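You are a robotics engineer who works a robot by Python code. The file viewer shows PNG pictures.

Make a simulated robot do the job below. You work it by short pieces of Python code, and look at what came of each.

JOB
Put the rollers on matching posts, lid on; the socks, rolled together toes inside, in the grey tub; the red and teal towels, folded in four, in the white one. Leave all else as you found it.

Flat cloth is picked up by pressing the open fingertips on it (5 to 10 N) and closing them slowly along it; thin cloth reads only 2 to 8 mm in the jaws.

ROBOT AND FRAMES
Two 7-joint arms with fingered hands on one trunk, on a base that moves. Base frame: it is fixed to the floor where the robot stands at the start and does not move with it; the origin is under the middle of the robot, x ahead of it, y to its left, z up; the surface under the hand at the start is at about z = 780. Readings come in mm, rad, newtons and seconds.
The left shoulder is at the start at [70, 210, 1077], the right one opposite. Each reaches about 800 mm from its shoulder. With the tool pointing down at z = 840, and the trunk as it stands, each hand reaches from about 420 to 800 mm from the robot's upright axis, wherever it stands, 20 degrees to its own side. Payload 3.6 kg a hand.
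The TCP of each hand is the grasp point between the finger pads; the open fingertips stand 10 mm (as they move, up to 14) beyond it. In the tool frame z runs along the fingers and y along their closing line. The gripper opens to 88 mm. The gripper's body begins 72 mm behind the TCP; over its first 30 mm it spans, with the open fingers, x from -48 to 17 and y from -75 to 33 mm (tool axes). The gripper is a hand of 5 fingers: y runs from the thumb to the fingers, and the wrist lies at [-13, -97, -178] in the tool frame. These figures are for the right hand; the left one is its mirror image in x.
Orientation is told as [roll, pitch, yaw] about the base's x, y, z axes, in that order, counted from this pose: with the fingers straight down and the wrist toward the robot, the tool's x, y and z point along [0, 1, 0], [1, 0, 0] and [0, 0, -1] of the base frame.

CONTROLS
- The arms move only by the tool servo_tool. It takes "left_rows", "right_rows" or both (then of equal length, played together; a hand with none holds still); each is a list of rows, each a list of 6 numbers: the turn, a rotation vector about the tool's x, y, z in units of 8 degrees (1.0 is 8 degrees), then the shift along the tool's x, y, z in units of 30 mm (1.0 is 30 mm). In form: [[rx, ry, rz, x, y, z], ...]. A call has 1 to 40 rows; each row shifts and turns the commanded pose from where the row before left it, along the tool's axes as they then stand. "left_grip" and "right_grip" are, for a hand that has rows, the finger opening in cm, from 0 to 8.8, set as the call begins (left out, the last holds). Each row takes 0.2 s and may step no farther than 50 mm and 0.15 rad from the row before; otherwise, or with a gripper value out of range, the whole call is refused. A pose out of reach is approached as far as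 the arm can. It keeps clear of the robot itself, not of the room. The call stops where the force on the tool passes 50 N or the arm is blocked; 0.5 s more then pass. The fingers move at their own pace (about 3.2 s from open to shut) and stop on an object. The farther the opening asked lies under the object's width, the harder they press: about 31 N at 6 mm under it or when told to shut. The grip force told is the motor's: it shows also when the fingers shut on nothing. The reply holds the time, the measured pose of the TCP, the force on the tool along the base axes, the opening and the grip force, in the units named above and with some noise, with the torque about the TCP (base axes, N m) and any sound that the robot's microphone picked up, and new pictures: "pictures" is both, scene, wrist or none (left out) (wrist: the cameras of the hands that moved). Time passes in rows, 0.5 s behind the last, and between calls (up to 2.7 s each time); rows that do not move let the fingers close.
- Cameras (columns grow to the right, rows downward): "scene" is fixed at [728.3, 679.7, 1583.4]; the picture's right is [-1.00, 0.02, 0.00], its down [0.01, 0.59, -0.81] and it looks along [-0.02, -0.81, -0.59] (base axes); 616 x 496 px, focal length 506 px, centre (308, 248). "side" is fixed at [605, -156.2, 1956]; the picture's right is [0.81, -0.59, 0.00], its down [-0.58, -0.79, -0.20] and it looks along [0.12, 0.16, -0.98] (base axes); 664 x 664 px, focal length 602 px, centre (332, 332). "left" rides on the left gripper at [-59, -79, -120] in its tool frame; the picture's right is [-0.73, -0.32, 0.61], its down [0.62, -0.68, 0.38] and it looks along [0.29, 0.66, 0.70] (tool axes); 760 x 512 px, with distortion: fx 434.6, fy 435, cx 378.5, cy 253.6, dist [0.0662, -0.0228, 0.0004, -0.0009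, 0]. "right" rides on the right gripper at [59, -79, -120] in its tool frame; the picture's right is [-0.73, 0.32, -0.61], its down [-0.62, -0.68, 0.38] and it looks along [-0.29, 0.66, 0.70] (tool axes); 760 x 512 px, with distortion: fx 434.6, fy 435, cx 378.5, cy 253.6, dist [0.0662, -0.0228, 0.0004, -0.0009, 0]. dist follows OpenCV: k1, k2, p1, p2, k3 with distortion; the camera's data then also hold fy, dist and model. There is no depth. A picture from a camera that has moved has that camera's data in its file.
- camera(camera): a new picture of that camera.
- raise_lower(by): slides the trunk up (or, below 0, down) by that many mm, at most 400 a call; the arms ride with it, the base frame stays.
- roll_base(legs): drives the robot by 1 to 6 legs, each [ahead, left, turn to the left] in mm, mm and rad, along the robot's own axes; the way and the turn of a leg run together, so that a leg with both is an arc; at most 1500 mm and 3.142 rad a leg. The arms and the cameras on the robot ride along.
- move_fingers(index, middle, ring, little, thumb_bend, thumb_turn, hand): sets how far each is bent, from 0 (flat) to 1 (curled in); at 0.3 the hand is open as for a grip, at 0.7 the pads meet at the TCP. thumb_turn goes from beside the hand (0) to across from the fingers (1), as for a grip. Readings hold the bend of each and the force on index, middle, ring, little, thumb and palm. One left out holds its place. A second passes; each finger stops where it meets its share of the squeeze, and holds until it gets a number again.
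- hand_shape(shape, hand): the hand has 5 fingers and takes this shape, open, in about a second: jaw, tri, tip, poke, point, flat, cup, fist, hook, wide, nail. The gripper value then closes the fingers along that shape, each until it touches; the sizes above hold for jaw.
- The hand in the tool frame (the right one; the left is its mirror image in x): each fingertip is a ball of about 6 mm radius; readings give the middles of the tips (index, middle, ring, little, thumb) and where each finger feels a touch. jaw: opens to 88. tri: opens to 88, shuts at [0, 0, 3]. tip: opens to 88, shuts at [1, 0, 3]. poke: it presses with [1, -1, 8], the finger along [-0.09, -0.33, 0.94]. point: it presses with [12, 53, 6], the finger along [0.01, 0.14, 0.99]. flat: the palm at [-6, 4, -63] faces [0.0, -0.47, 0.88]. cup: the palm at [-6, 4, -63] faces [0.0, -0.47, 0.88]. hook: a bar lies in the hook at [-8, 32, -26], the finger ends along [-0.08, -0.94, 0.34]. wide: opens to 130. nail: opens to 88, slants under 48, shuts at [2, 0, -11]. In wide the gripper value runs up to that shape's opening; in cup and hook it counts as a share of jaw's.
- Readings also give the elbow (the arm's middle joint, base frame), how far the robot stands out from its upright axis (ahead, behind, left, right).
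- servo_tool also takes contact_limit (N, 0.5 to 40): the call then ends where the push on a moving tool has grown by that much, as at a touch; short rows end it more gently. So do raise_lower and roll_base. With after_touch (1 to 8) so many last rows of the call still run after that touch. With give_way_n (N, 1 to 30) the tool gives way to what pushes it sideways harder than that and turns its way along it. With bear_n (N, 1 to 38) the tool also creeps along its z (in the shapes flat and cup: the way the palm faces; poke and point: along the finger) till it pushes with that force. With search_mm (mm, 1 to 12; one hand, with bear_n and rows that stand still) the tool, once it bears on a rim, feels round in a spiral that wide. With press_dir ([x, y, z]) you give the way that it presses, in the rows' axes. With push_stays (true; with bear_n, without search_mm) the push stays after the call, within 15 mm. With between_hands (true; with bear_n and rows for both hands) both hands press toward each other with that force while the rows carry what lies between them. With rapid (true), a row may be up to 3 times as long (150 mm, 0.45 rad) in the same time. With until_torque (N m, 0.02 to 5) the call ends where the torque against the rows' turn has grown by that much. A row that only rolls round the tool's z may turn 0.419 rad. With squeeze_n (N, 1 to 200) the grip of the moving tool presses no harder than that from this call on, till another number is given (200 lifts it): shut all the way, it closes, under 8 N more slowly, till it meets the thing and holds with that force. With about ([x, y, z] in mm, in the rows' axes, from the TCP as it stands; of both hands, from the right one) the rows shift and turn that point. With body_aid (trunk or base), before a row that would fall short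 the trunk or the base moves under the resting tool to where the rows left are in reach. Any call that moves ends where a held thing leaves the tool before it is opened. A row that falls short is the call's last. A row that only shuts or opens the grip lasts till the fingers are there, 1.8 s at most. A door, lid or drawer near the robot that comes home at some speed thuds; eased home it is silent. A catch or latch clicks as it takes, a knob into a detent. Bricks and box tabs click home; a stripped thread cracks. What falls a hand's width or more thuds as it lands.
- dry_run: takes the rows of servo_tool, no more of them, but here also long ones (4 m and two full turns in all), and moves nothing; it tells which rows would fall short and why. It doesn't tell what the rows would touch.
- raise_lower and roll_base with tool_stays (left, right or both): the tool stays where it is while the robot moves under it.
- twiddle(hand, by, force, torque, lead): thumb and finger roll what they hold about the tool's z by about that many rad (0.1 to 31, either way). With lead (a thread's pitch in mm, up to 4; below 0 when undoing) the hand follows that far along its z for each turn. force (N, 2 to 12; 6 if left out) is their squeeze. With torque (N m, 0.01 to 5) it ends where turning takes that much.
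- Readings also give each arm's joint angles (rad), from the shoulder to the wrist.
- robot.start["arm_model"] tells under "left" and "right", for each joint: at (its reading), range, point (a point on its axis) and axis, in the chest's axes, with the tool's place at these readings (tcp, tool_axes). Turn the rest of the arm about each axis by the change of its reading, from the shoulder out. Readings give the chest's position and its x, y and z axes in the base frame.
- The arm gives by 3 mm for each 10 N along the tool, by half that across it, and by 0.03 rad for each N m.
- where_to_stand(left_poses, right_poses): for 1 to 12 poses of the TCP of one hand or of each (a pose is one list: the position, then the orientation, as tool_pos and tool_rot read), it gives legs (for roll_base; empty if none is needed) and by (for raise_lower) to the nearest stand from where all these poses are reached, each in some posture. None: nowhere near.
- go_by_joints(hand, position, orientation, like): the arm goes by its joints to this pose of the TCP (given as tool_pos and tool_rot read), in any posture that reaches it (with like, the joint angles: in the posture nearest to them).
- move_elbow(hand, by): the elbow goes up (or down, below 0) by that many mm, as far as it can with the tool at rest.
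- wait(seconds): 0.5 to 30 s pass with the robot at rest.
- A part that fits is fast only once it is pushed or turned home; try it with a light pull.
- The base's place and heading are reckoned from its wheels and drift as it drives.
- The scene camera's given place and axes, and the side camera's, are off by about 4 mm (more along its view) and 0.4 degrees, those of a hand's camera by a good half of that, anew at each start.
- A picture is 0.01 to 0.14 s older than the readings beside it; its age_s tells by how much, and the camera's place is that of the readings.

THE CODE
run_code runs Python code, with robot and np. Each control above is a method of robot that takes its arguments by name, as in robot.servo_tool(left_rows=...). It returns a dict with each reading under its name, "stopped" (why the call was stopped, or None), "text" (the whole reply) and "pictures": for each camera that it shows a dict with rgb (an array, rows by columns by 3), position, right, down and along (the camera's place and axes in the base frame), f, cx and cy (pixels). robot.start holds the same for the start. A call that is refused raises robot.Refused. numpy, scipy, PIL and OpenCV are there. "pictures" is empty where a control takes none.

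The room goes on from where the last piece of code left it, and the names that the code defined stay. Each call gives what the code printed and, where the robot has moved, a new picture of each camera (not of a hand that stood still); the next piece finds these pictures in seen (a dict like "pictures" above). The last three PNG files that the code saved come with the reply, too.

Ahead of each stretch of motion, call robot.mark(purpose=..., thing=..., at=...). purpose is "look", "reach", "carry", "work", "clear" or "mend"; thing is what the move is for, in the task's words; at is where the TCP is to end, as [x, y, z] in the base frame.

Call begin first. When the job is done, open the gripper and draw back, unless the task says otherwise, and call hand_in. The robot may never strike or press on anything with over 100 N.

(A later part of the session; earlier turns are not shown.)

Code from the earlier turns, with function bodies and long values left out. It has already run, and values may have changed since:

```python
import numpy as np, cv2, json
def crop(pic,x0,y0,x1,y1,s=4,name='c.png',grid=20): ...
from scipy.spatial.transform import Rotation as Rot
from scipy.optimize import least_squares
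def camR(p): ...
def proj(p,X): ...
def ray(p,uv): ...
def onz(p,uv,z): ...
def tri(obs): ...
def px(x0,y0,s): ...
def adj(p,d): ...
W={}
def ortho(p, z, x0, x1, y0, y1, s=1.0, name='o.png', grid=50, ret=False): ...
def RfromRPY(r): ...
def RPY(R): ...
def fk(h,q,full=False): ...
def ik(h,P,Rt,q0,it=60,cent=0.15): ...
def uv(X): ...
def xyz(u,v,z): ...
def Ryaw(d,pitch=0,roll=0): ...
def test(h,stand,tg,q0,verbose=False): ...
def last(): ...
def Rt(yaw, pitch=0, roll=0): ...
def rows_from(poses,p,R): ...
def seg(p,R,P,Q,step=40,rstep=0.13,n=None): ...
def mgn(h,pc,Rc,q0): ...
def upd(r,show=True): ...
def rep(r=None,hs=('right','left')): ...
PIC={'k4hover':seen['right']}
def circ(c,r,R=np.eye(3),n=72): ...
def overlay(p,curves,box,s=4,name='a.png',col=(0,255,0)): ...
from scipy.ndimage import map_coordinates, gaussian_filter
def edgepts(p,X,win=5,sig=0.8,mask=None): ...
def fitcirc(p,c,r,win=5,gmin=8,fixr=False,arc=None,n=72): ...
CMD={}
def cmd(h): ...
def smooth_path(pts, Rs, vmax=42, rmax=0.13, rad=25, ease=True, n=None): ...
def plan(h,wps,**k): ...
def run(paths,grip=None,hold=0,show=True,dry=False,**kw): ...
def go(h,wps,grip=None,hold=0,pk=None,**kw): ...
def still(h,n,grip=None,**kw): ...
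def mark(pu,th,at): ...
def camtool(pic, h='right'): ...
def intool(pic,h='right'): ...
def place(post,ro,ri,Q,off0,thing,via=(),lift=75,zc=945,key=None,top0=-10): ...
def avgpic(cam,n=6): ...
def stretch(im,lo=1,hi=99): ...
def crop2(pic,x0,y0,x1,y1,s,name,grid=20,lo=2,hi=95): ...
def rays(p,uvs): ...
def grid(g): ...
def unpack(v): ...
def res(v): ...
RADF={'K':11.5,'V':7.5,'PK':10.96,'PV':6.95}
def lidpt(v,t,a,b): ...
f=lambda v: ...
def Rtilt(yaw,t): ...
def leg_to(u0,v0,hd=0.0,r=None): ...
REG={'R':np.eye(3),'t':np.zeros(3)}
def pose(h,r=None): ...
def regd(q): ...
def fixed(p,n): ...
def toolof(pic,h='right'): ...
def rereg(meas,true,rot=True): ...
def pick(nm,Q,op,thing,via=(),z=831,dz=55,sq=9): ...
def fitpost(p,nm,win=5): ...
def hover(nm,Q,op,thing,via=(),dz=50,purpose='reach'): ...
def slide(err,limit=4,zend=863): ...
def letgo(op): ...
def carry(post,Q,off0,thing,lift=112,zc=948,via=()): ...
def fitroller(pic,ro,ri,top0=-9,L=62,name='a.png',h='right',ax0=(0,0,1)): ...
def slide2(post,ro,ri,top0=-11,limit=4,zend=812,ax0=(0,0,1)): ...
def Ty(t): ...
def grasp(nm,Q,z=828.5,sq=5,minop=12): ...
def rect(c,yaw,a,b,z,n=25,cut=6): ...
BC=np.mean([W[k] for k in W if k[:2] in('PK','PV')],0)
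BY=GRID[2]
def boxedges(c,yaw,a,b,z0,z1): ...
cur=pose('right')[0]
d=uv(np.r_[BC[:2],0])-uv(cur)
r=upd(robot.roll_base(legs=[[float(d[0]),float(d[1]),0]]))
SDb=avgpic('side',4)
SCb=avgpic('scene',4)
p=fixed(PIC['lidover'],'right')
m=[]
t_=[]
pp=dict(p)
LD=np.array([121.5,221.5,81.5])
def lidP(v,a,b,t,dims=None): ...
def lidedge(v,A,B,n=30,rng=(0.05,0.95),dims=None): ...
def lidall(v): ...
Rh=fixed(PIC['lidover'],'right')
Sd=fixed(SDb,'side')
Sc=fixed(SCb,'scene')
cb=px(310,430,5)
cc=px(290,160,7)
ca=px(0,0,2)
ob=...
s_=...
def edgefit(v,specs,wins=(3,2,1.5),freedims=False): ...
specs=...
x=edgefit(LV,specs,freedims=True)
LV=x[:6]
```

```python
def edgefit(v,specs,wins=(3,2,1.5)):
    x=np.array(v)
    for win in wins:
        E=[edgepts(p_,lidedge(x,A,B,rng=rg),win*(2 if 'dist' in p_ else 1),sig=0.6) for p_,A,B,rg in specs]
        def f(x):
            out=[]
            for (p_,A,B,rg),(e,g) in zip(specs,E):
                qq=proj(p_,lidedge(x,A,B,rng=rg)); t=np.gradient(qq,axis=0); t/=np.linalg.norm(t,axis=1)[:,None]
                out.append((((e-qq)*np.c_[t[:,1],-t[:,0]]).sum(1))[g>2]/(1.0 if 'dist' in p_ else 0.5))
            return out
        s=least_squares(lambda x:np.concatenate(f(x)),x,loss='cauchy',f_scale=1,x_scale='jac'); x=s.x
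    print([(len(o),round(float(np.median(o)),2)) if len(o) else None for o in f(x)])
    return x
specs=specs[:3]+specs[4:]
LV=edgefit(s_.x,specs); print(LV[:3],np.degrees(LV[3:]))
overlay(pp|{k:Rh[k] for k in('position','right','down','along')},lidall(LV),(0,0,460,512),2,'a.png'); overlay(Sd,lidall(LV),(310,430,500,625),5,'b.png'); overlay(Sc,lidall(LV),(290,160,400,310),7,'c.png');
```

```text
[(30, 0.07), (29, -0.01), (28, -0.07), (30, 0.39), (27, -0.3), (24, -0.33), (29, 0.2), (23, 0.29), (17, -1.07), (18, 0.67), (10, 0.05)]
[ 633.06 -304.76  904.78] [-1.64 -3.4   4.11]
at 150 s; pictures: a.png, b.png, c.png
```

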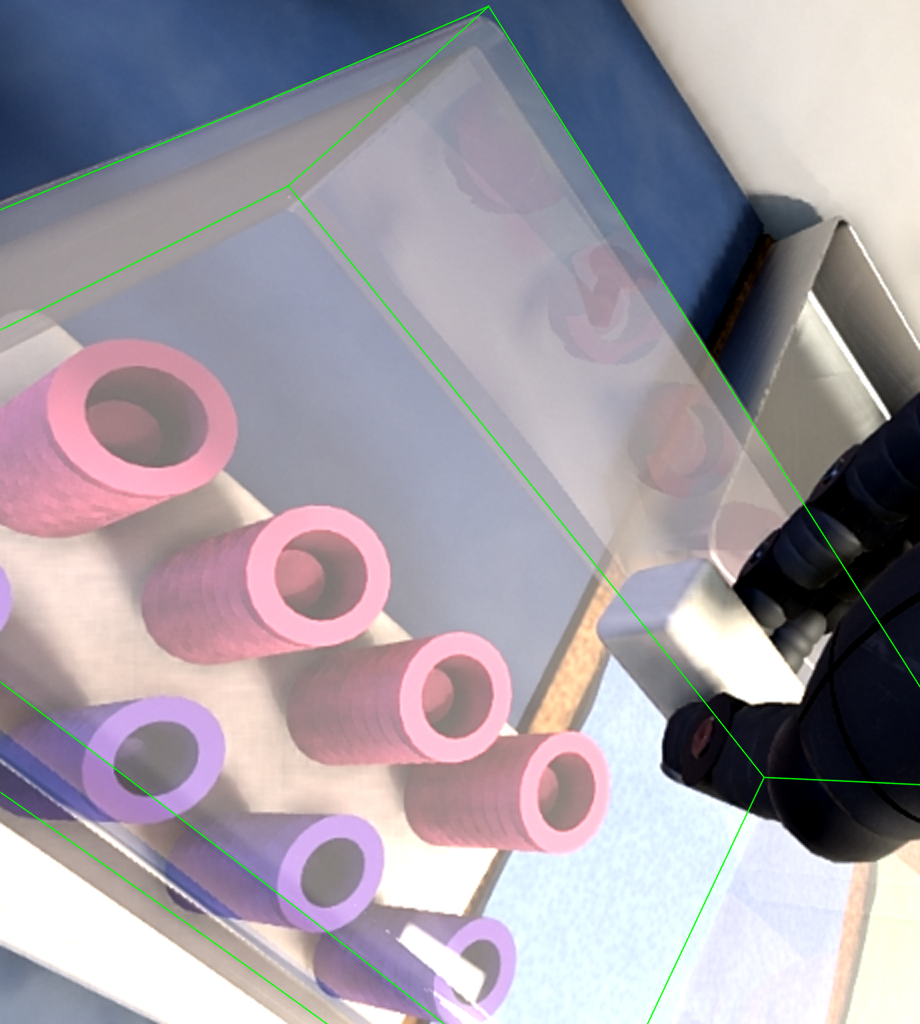

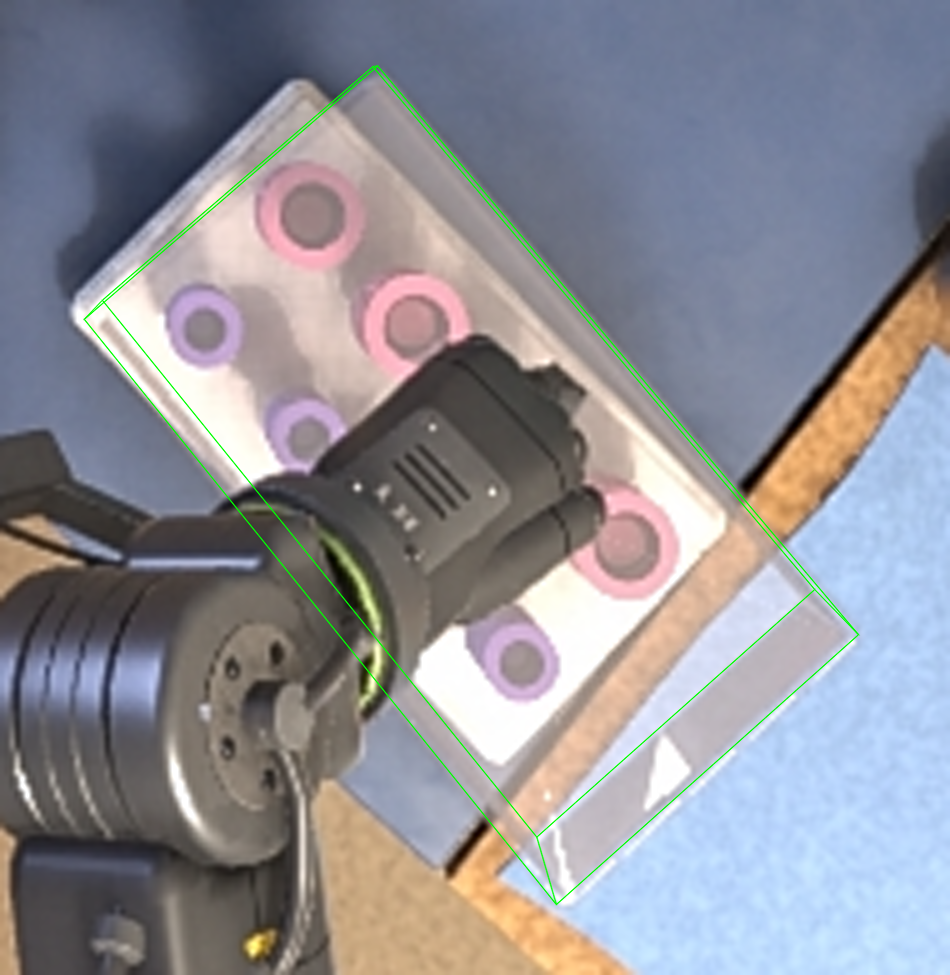

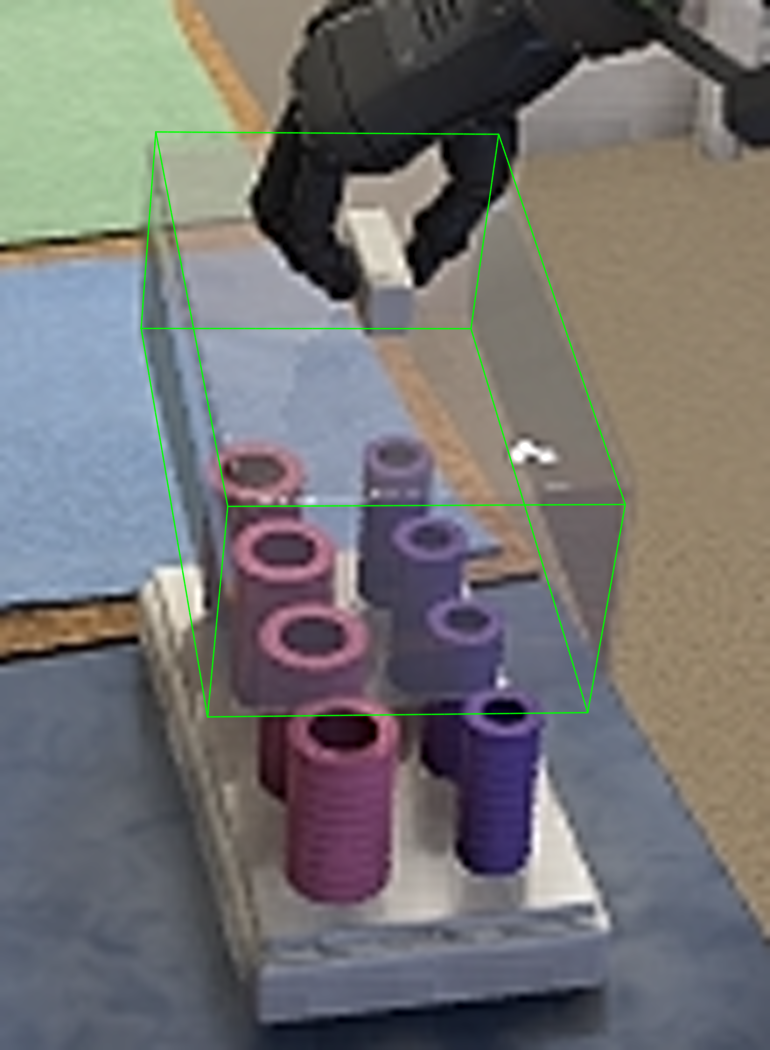

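```python
def gradimg(p,sig=0.8,gain=25):
    im=gaussian_filter(np.log(p['rgb'].astype(float)+15),(sig,sig,0)); gy,gx=np.gradient(im,axis=(0,1))
    g=np.sqrt((gx**2+gy**2).sum(2)); g=np.clip(g*gain,0,1)**0.7*255
    q=dict(p); q['rgb']=np.repeat(g[...,None],3,2); return q
crop(gradimg(Rh),0,0,460,512,2,'a.png',20)
crop(gradimg(Sd,0.5,10),310,430,500,625,5,'b.png',10)
crop(gradimg(Sc,0.5,10),290,160,400,310,7,'c.png',10)
```

```text
at 150 s; pictures: a.png, b.png, c.png
```

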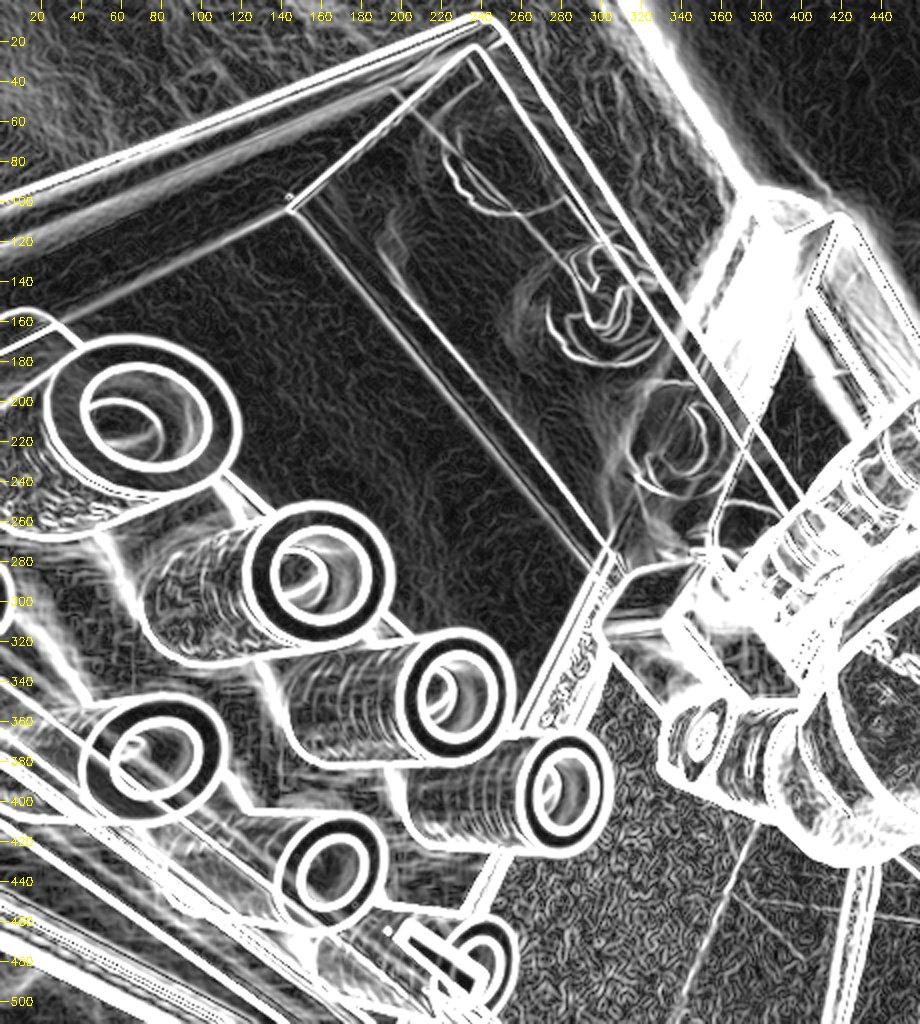

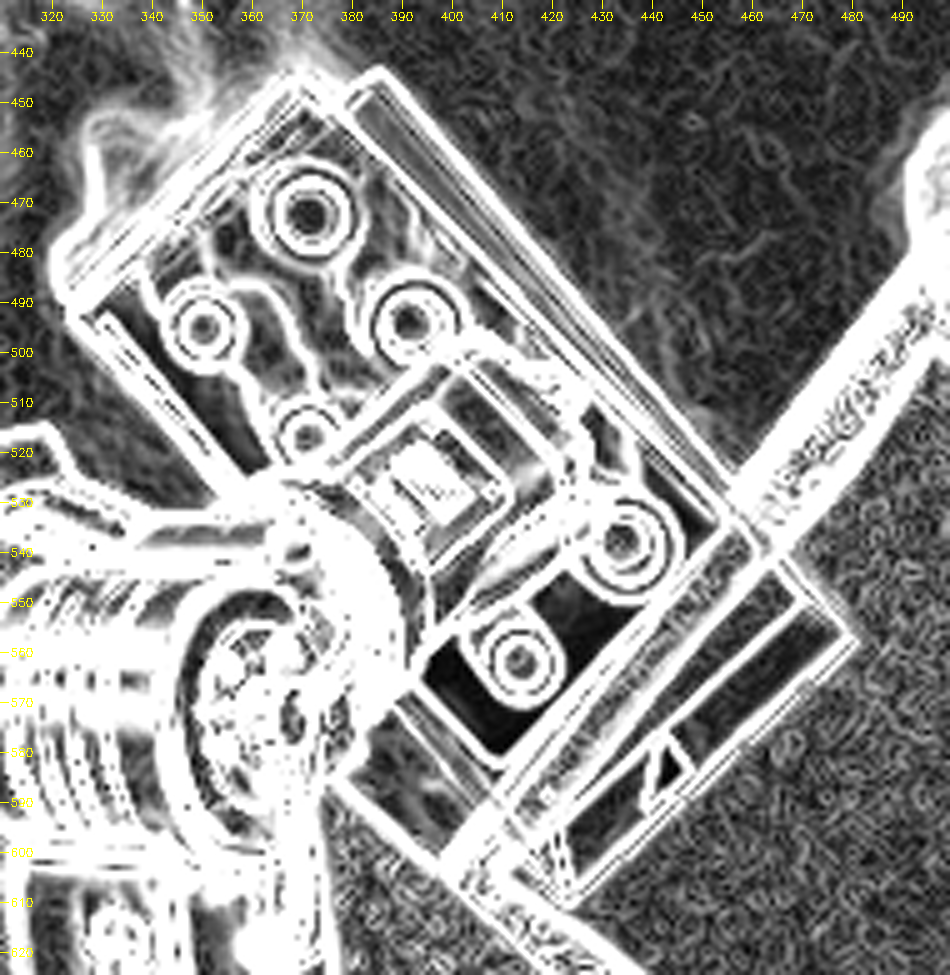

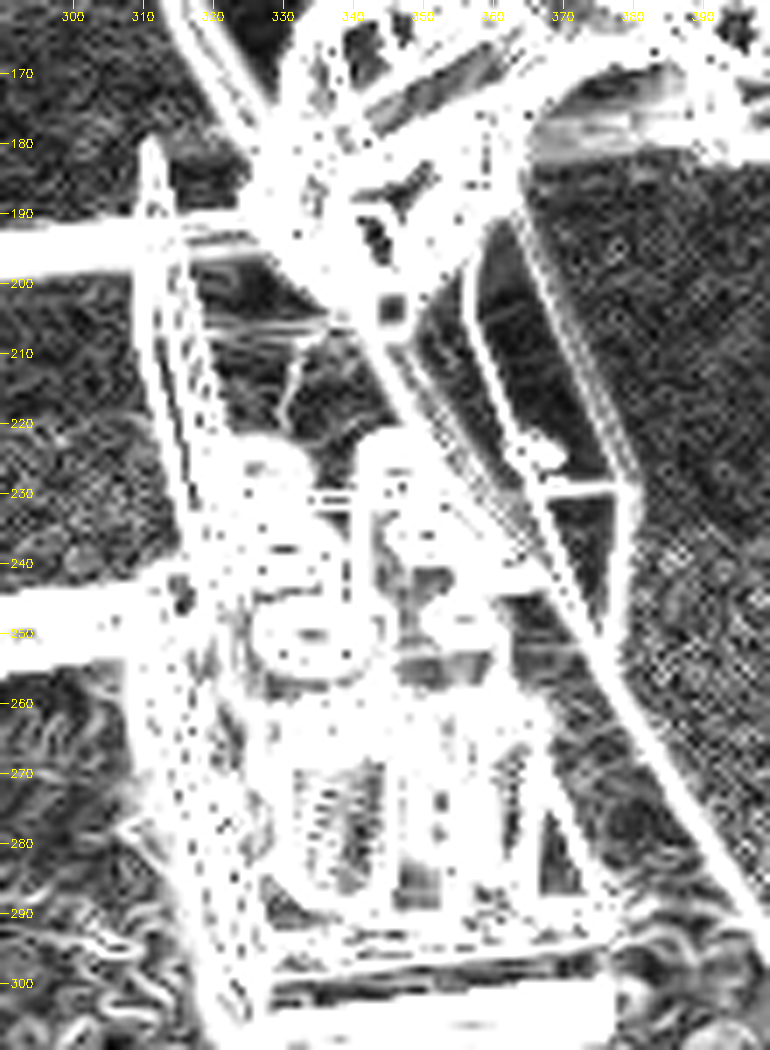

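```python
def lidPt(v,dm,A,inner):
    t=dm[3] if inner else 0
    R=Rot.from_euler('xyz',v[3:6]).as_matrix(); return v[:3]+R@np.array([A[0]*(dm[0]/2-t),A[1]*(dm[1]/2-t),A[2]*(dm[2]-t)])
def lineres(p_,a,b,u_):
    o,d=ray(p_,u_); n=np.cross(a-o,b-o); n/=np.linalg.norm(n); return (n@d)*p_['f']
EO=[(Rh,(1,1,1),(1,-1,1),0,[ca(511,40),ca(641,245),ca(802,497)]),
(Rh,(1,1,1),(-1,1,1),0,[ca(3,198),ca(240,109),ca(460,24)]),
(Rh,(1,1,1),(1,-1,1),1,[ca(482,55),ca(600,232),ca(778,500)]),
(Rh,(1,1,1),(1,1,0),1,[ca(465,54),ca(300,200)]),
(Rh,(1,1,0),(1,-1,0),1,[ca(298,218),ca(440,386),ca(592,565)]),
(Rh,(1,1,0),(-1,1,0),1,[ca(280,213),ca(70,317)]),
(Rh,(1,-1,0),(-1,-1,0),1,[ca(755,832),ca(684,990)]),
(Sd,(1,1,1),(1,-1,1),0,[cb(388,77),cb(600,331),cb(850,629)]),
(Sd,(1,-1,1),(-1,-1,1),0,[cb(852,646),cb(580,903)]),
(Sd,(-1,1,1),(-1,-1,1),0,[cb(396,708),cb(560,903)]),
(Sd,(1,1,1),(-1,1,1),0,[cb(372,75),cb(345,100)]),
(Sd,(1,-1,0),(-1,-1,0),1,[cb(803,603),cb(640,750)]),
(Sc,(-1,1,1),(-1,-1,1),0,[cc(632,482),cc(520,215)]),
(Sc,(-1,1,1),(1,1,1),0,[cc(565,486),cc(270,501)]),
(Sc,(1,-1,1),(-1,-1,1),0,[cc(152,146),cc(240,145)]),
(Sc,(1,-1,1),(1,-1,0),0,[cc(147,155),cc(139,310)]),
(Sc,(-1,1,0),(1,1,0),0,[cc(480,694),cc(270,707)]),
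(Sc,(-1,1,0),(-1,1,1),0,[cc(632,495),cc(615,630)]),
]
def fl(x):
    out=[]
    for p_,A,B,inn,us in EO:
        for u_ in us: out.append(lineres(p_,lidPt(x,x[6:],A,inn),lidPt(x,x[6:],B,inn),u_)/(1 if 'dist' in p_ else 0.6))
    return np.r_[out,(x[6:]-[121.5,221.5,82,2.5])/[1,1,2,0.7]]
s3=least_squares(fl,np.r_[s_.x,121.5,221.5,82,2.5],x_scale='jac'); x=s3.x; print(x[:3],np.degrees(x[3:6]),x[6:]); print(s3.fun.round(1))
cov=np.linalg.inv(s3.jac.T@s3.jac); sd=np.sqrt(np.diag(cov)); print(sd[:3],np.degrees(sd[3:6]),sd[6:])
LV=x[:6]; LD=x[6:9]
overlay(pp|{k:Rh[k] for k in('position','right','down','along')},lidall(LV),(0,0,460,512),2,'a.png'); overlay(Sd,lidall(LV),(310,430,500,625),5,'b.png'); overlay(Sc,lidall(LV),(290,160,400,310),7,'c.png');
```

```text
[ 629.79 -306.05  912.98] [-1.84 -0.85  4.31] [122.03 222.8   75.81   3.58]
[-0.9 -0.5 -0.3  2.2  0.5 -1.3  1.   0.5 -0.2  0.3 -1.2  0.8  0.  -1.7 -1.1  0.4 -1.9  0.1 -0.1  1.1  2.1  0.3 -0.8  0.3 -0.9 -0.9 -1.2 -1.1 -0.6  1.5 -2.5
  1.6  1.1  3.9  4.4  1.   2.  -0.9 -1.5  1.1  1.2  0.5  1.3 -3.1  1.5]
[0.42 0.24 0.67] [0.16 0.37 0.15] [0.56 0.53 0.55 0.19]
at 150 s; pictures: a.png, b.png, c.png
```

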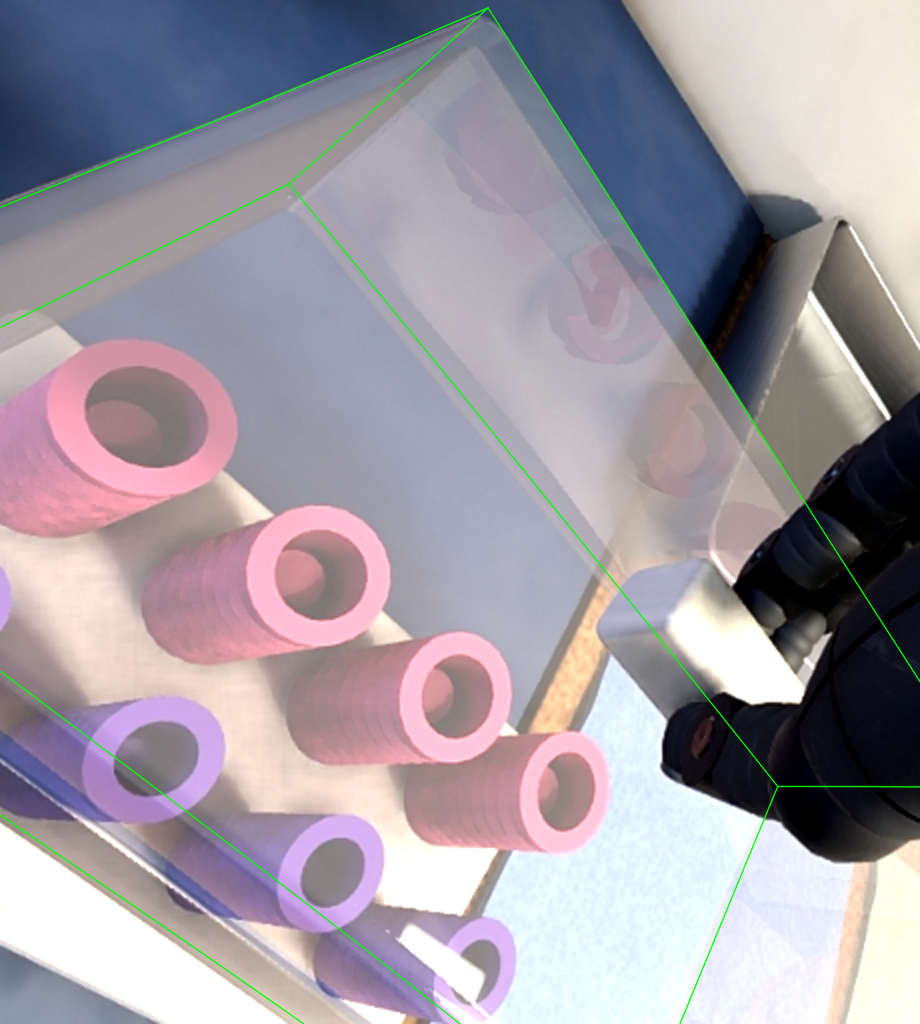

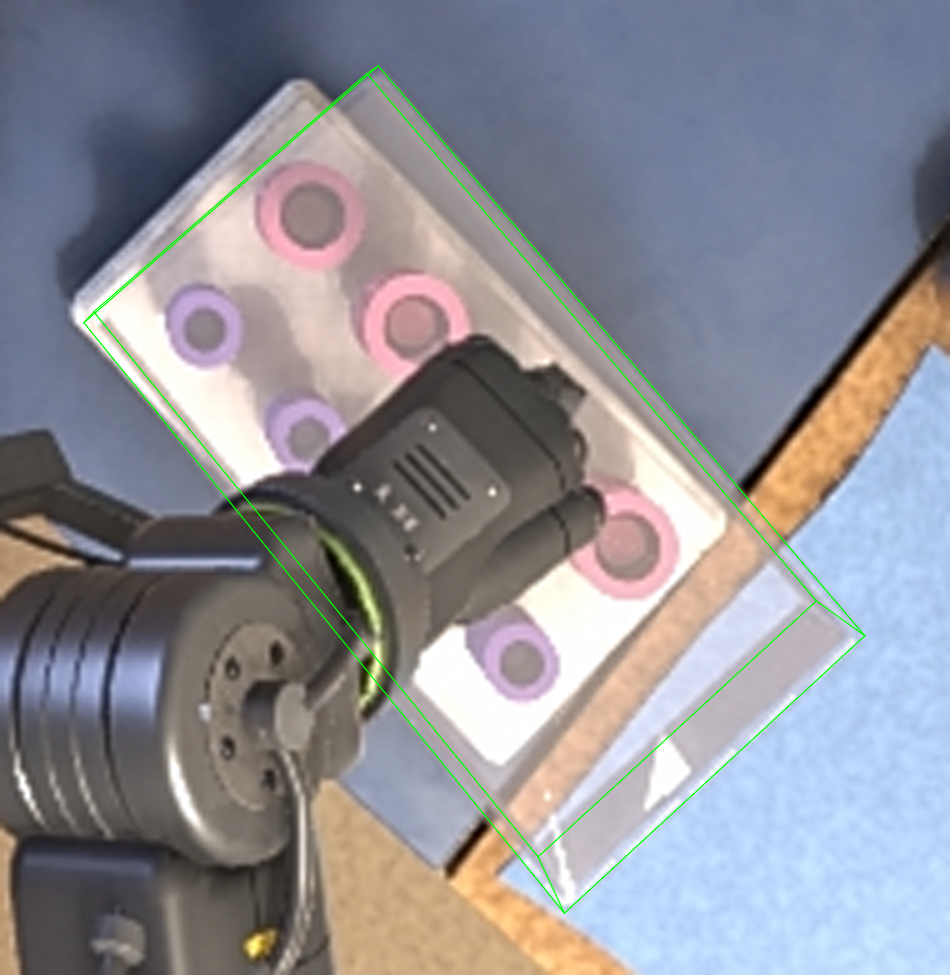

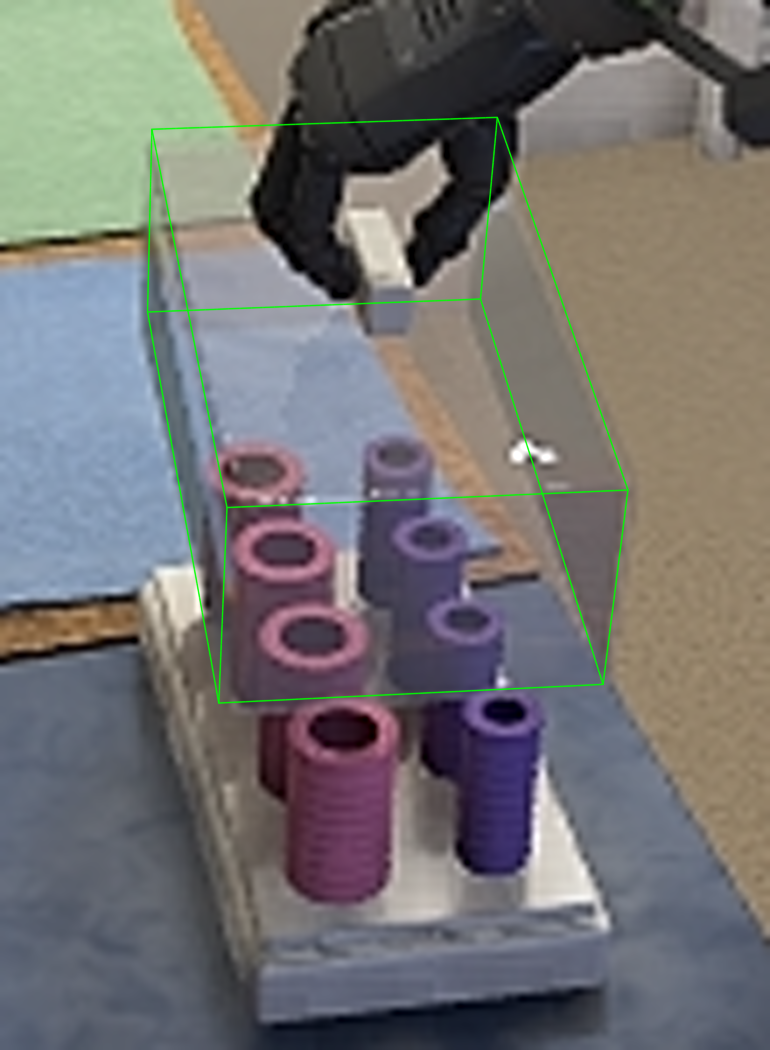

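```python
EO2=[e for i,e in enumerate(EO) if i!=14]; EOall=EO; EO=EO2
s3=least_squares(fl,x,x_scale='jac'); x=s3.x; print(x[:3],np.degrees(x[3:6]),x[6:],np.abs(s3.fun).max().round(1))
EO=[e for e in EOall if e[0] is not Sc]; s4=least_squares(fl,x,x_scale='jac'); print(s4.x[:3],np.degrees(s4.x[3:6]),s4.x[6:],np.abs(s4.fun).max().round(1))
LV=(x[:6]+s4.x[:6])/2; LD=(x[6:9]+s4.x[6:9])/2
def lid_target(LV,z,tp=None):
    t,R=tp or toolof(PIC['lidover']); Rl=Rot.from_euler('xyz',LV[3:6]).as_matrix(); Rg=Rot.from_euler('z',BY).as_matrix(); dR=Rg@Rl.T
    return np.r_[BC[:2],z]+dR@(t-LV[:3]),dR@R
CMD['right']=None
A=lid_target(LV,893); B=lid_target(LV,826); print(uv(A[0]),uv(B[0]))
r=go('right',[A,B],pk=dict(vmax=14,rmax=0.05,rad=10),hold=1)
print(r['right_fingertips'])
```

```text
[ 630.1  -306.38  912.6 ] [-2.07 -1.38  4.35] [121.56 223.03  76.72   3.66] 2.7
[ 630.39 -306.29  912.35] [-2.3  -1.51  3.96] [120.71 222.79  76.78   3.51] 2.6
[ 539.03 -430.35  984.19] [ 539.03 -430.35  917.19]
  err right [ 0.5  0.3 -0.8] [-0.1 -0.2  0.1] rows 9
t 152.7 stopped None
  right uv [ 539.5 -430.2  916.4] rpyT [-15.7   1.   -0.7] F [-0.7, 0.3, -1.0] open 8.9 gf 20.2 ff [9.8, 7.7, 0.0, 0.0, 17.5, 0.1]
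  >> ["right joints allow a turn about the tool's z of: [0.524, -1.92]"]
[[8.1, 10.8, 3.1], [-8.8, 11.2, 3.2], [-21.0, -2.8, -56.2], [-31.2, -4.1, -59.0], [-0.2, -13.5, 2.2]]
at 153 s; pictures: scene, right, side
```

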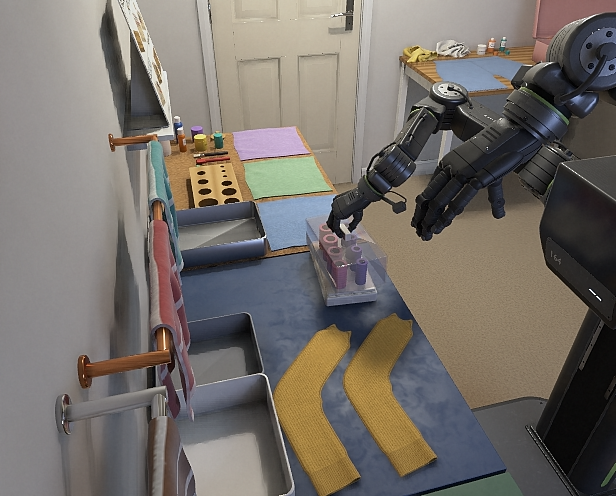

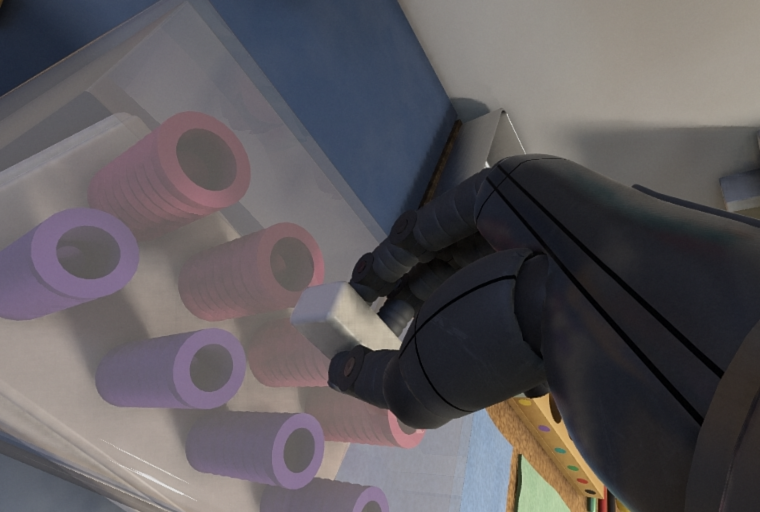

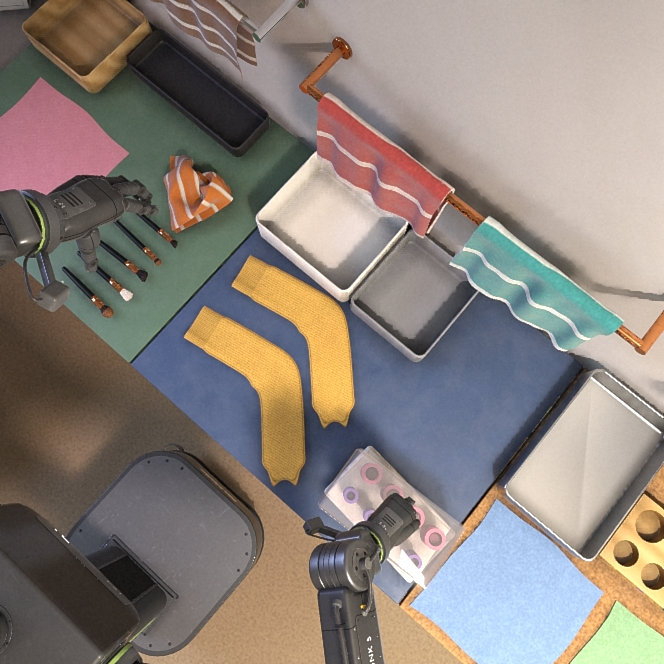

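```python
r=still('right',3,grip=0,squeeze_n=10); print(r['right_fingertips'])
PIC['lid2']=avgpic('right',6); SDb=avgpic('side',4); SCb=avgpic('scene',4)
Rh=fixed(PIC['lid2'],'right'); Sd=fixed(SDb,'side'); Sc=fixed(SCb,'scene')
crop(gradimg(Rh,0.8,18),0,0,460,512,2,'a.png',20)
crop2(SDb,305,430,480,600,6,'b.png',10,2,99)
crop2(SCb,290,200,400,315,8,'c.png',10,2,99)
```

```text
err right [ 0.5  0.4 -0.8] [-0.1 -0.2  0.1] rows 3
t 153.8 stopped None
  right uv [ 539.6 -430.1  916.4] rpyT [-15.7   1.   -0.7] F [-0.9, 0.4, -0.9] open 9.2 gf 10.1 ff [6.1, 3.7, 0.0, 0.1, 9.8, 0.1]
  >> ["right joints allow a turn about the tool's z of: [0.524, -1.92]"]
[[8.1, 10.8, 3.1], [-8.0, 11.1, 3.4], [-21.0, -2.8, -56.2], [-31.2, -4.1, -59.0], [0.9, -12.9, 2.8]]
at 154 s; pictures: scene, side, a.png, b.png, c.png
```

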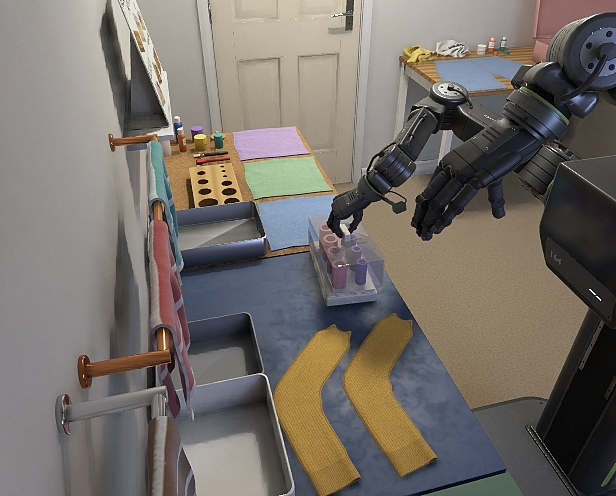

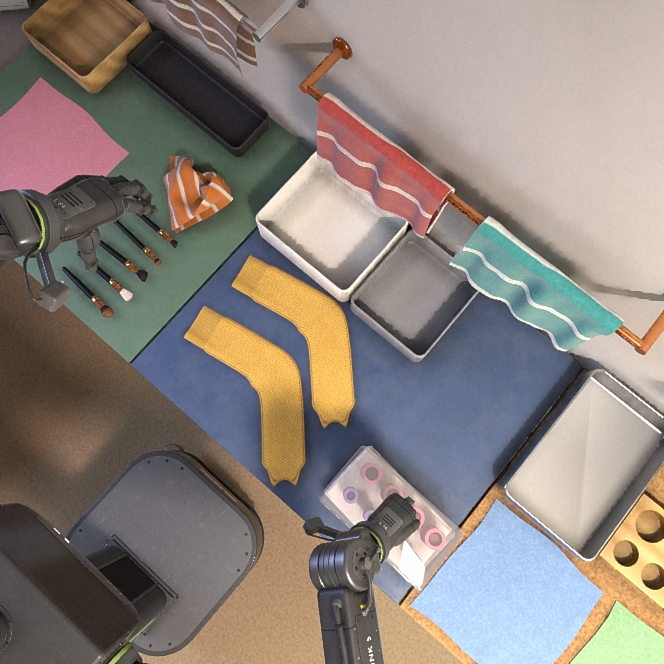

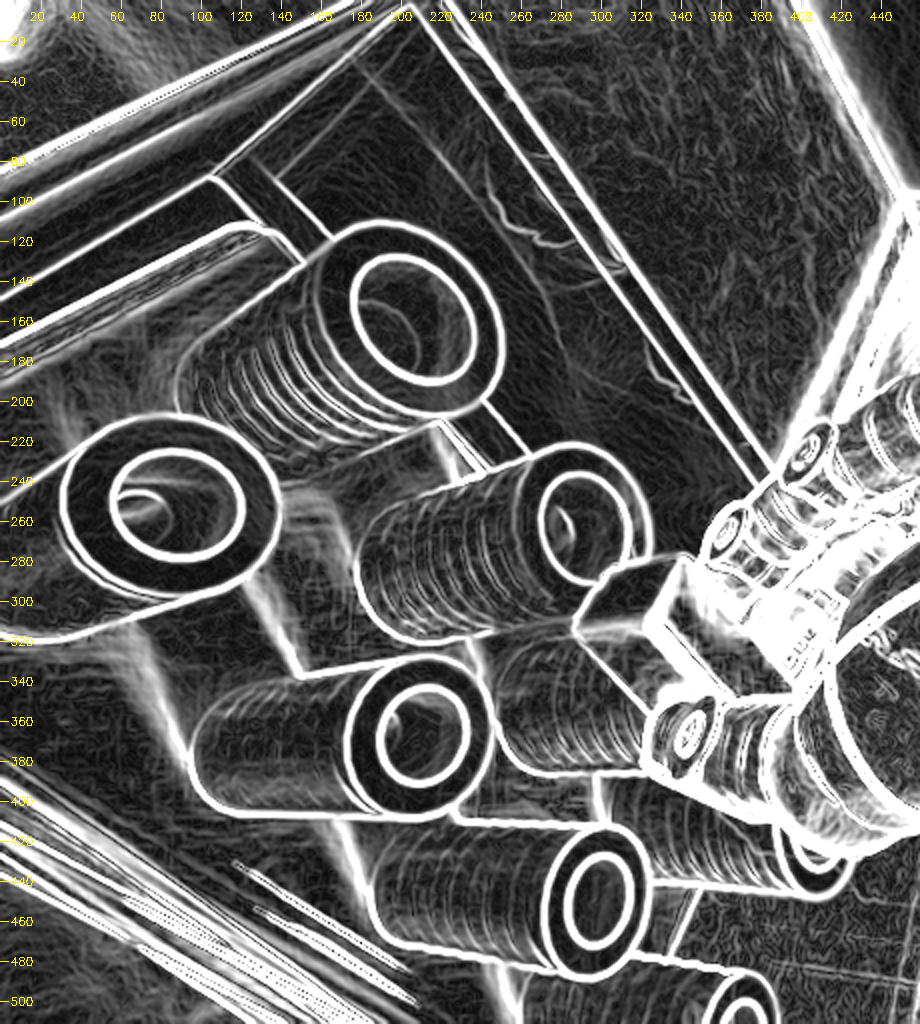

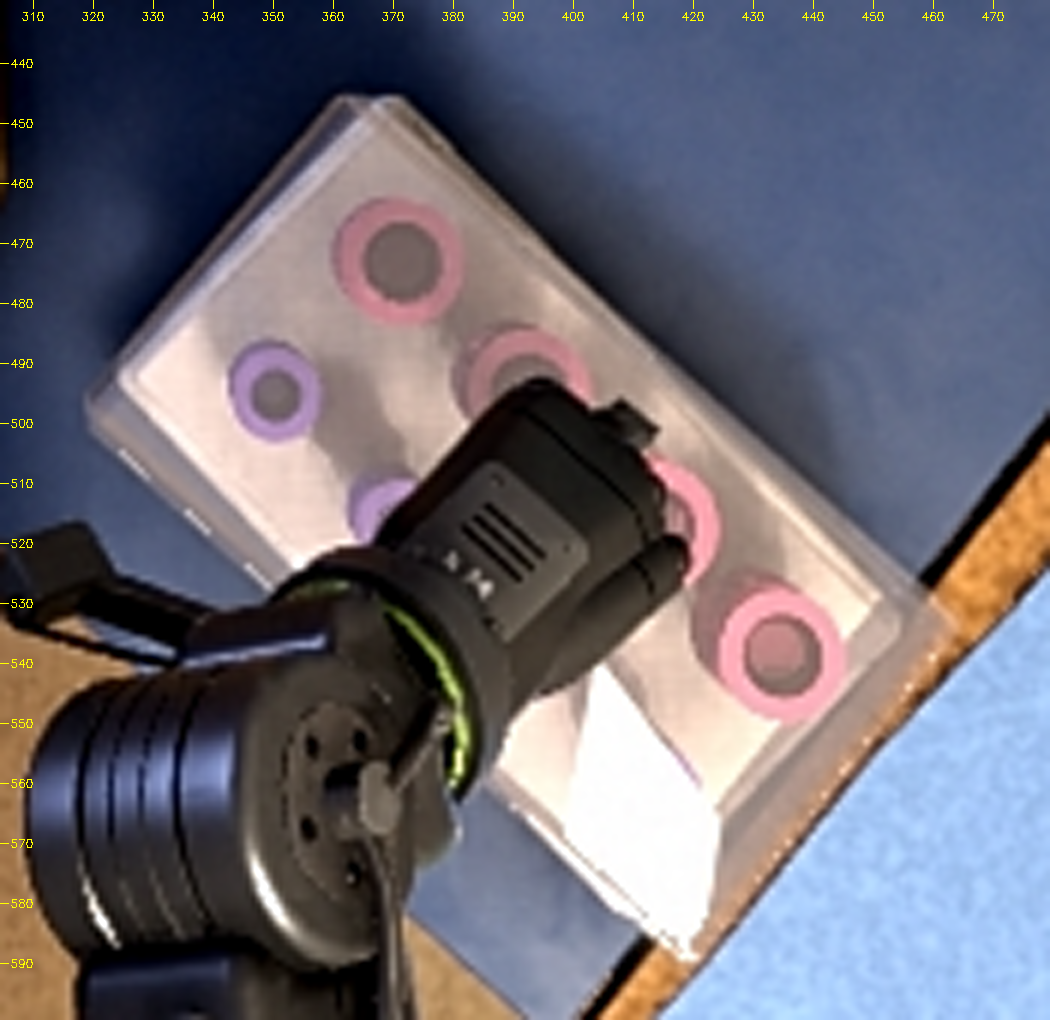

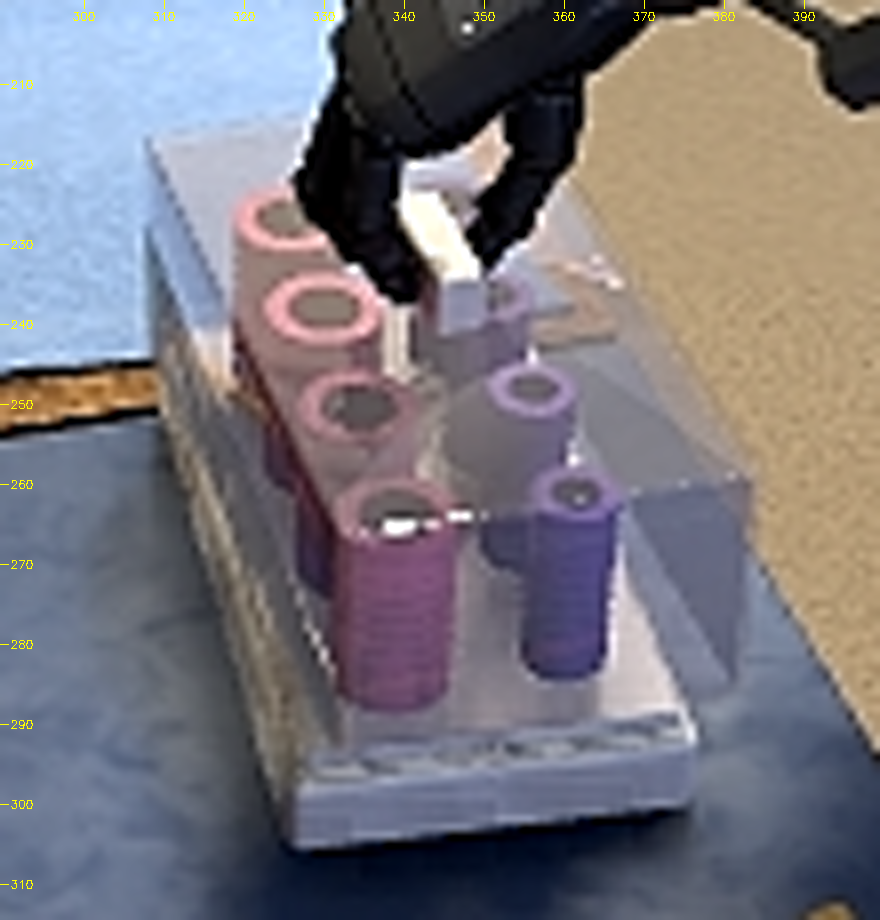

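```python
cb=px(305,430,6); cc=px(290,200,8)
EO=[(Rh,(1,1,1),(1,-1,1),0,[ca(458,18),ca(622,262),ca(771,467)]),
(Rh,(1,1,1),(-1,1,1),0,[ca(3,164),ca(180,80),ca(335,6)]),
(Rh,(1,1,1),(1,-1,1),1,[ca(425,20),ca(605,272),ca(755,481)]),
(Rh,(1,1,1),(1,1,0),1,[ca(395,14),ca(220,170)]),
(Rh,(1,1,0),(1,-1,0),1,[ca(222,184),ca(260,222),ca(445,422),ca(487,468)]),
(Rh,(1,1,0),(-1,1,0),1,[ca(200,181),ca(5,296)]),
(Rh,(1,-1,0),(-1,-1,0),1,[ca(696,895),ca(670,955)]),
(Sd,(1,1,1),(1,-1,1),0,[cb(930,598),cb(955,624),cb(780,458)]),
(Sd,(1,-1,1),(-1,-1,1),0,[cb(950,642),cb(700,955)]),
(Sd,(-1,1,1),(-1,-1,1),0,[cb(92,432),cb(268,590),cb(485,795),cb(600,905)]),
(Sd,(1,1,1),(-1,1,1),0,[cb(335,100),cb(88,400)]),
(Sc,(-1,1,1),(-1,-1,1),0,[cc(750,472),cc(578,180)]),
(Sc,(-1,1,1),(1,1,1),0,[cc(710,481),cc(460,516),cc(375,530)]),
(Sc,(1,-1,1),(-1,-1,1),0,[cc(152,137),cc(300,119)]),
(Sc,(1,-1,1),(1,-1,0),0,[cc(145,150),cc(146,290)]),
(Sc,(-1,1,0),(1,1,0),0,[cc(730,690),cc(700,695)]),
(Sc,(-1,1,0),(-1,1,1),0,[cc(752,490),cc(738,680)]),
]
def fl(x):
    out=[]
    for p_,A,B,inn,us in EO:
        for u_ in us: out.append(lineres(p_,lidPt(x,x[6:],A,inn),lidPt(x,x[6:],B,inn),u_)/(1 if 'dist' in p_ else 0.7))
    return np.r_[out,(x[6:]-[121.5,222,78,3.3])/[1,1,2,0.7]]
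s3=least_squares(fl,np.r_[BC[:2],826,0,0,BY+0.06,LD,3.5],x_scale='jac'); x=s3.x; print(BC[:2],np.degrees(BY)); print(x[:3],np.degrees(x[3:6]),x[6:]); print(s3.fun.round(1))
LV=x[:6]; LD=x[6:9]
for nm,g in (('PK1',(207,159)),('PV1',(89,252)),('PV2',(211,367)),('PV3',(300,450))):
    c,rr,n=fitcirc(Rh,onz(Rh,g,876.3),RADF[nm[1]],win=5,gmin=4); print(nm,c-W[nm],rr,n)
overlay(Rh|{'rgb':stretch(Rh['rgb'],3,92)},lidall(LV)+rect(BC,BY,112,212,814,cut=0),(0,0,460,512),2,'a.png'); overlay(Sd,lidall(LV),(305,430,480,600),6,'b.png'); overlay(Sc,lidall(LV),(290,200,400,315),8,'c.png');
```

```text
[ 624.01 -299.15] 8.285728414575791
[ 621.35 -292.33  824.01] [ 1.68  0.51 12.69] [120.91 222.67  76.23   3.1 ]
[-0.5  1.5 -1.2 -0.3 -0.1 -0.2  0.3  0.2 -0.2  0.1  0.2  0.7 -0.1 -0.   0.1  0.7  0.1 -0.9  0.3  0.1  0.8 -0.9 -0.4 -0.3  0.4  0.   1.1  1.9  2.9  1.2 -2.
 -0.   0.6  1.7  1.7  1.   1.5  0.6  1.   0.4  0.4 -2.2 -1.7 -0.6  0.7 -0.9 -0.3]
PK1 [-0.52  0.69 18.92] 11.750855760959496 72
PV1 [-0.41 -0.49 18.92] 7.751979453796951 72
PV2 [-0.23 -0.93 18.92] 7.7505675205883025 72
PV3 [ 0.35  0.24 18.92] 7.751077452108475 72
at 154 s; pictures: a.png, b.png, c.png
```

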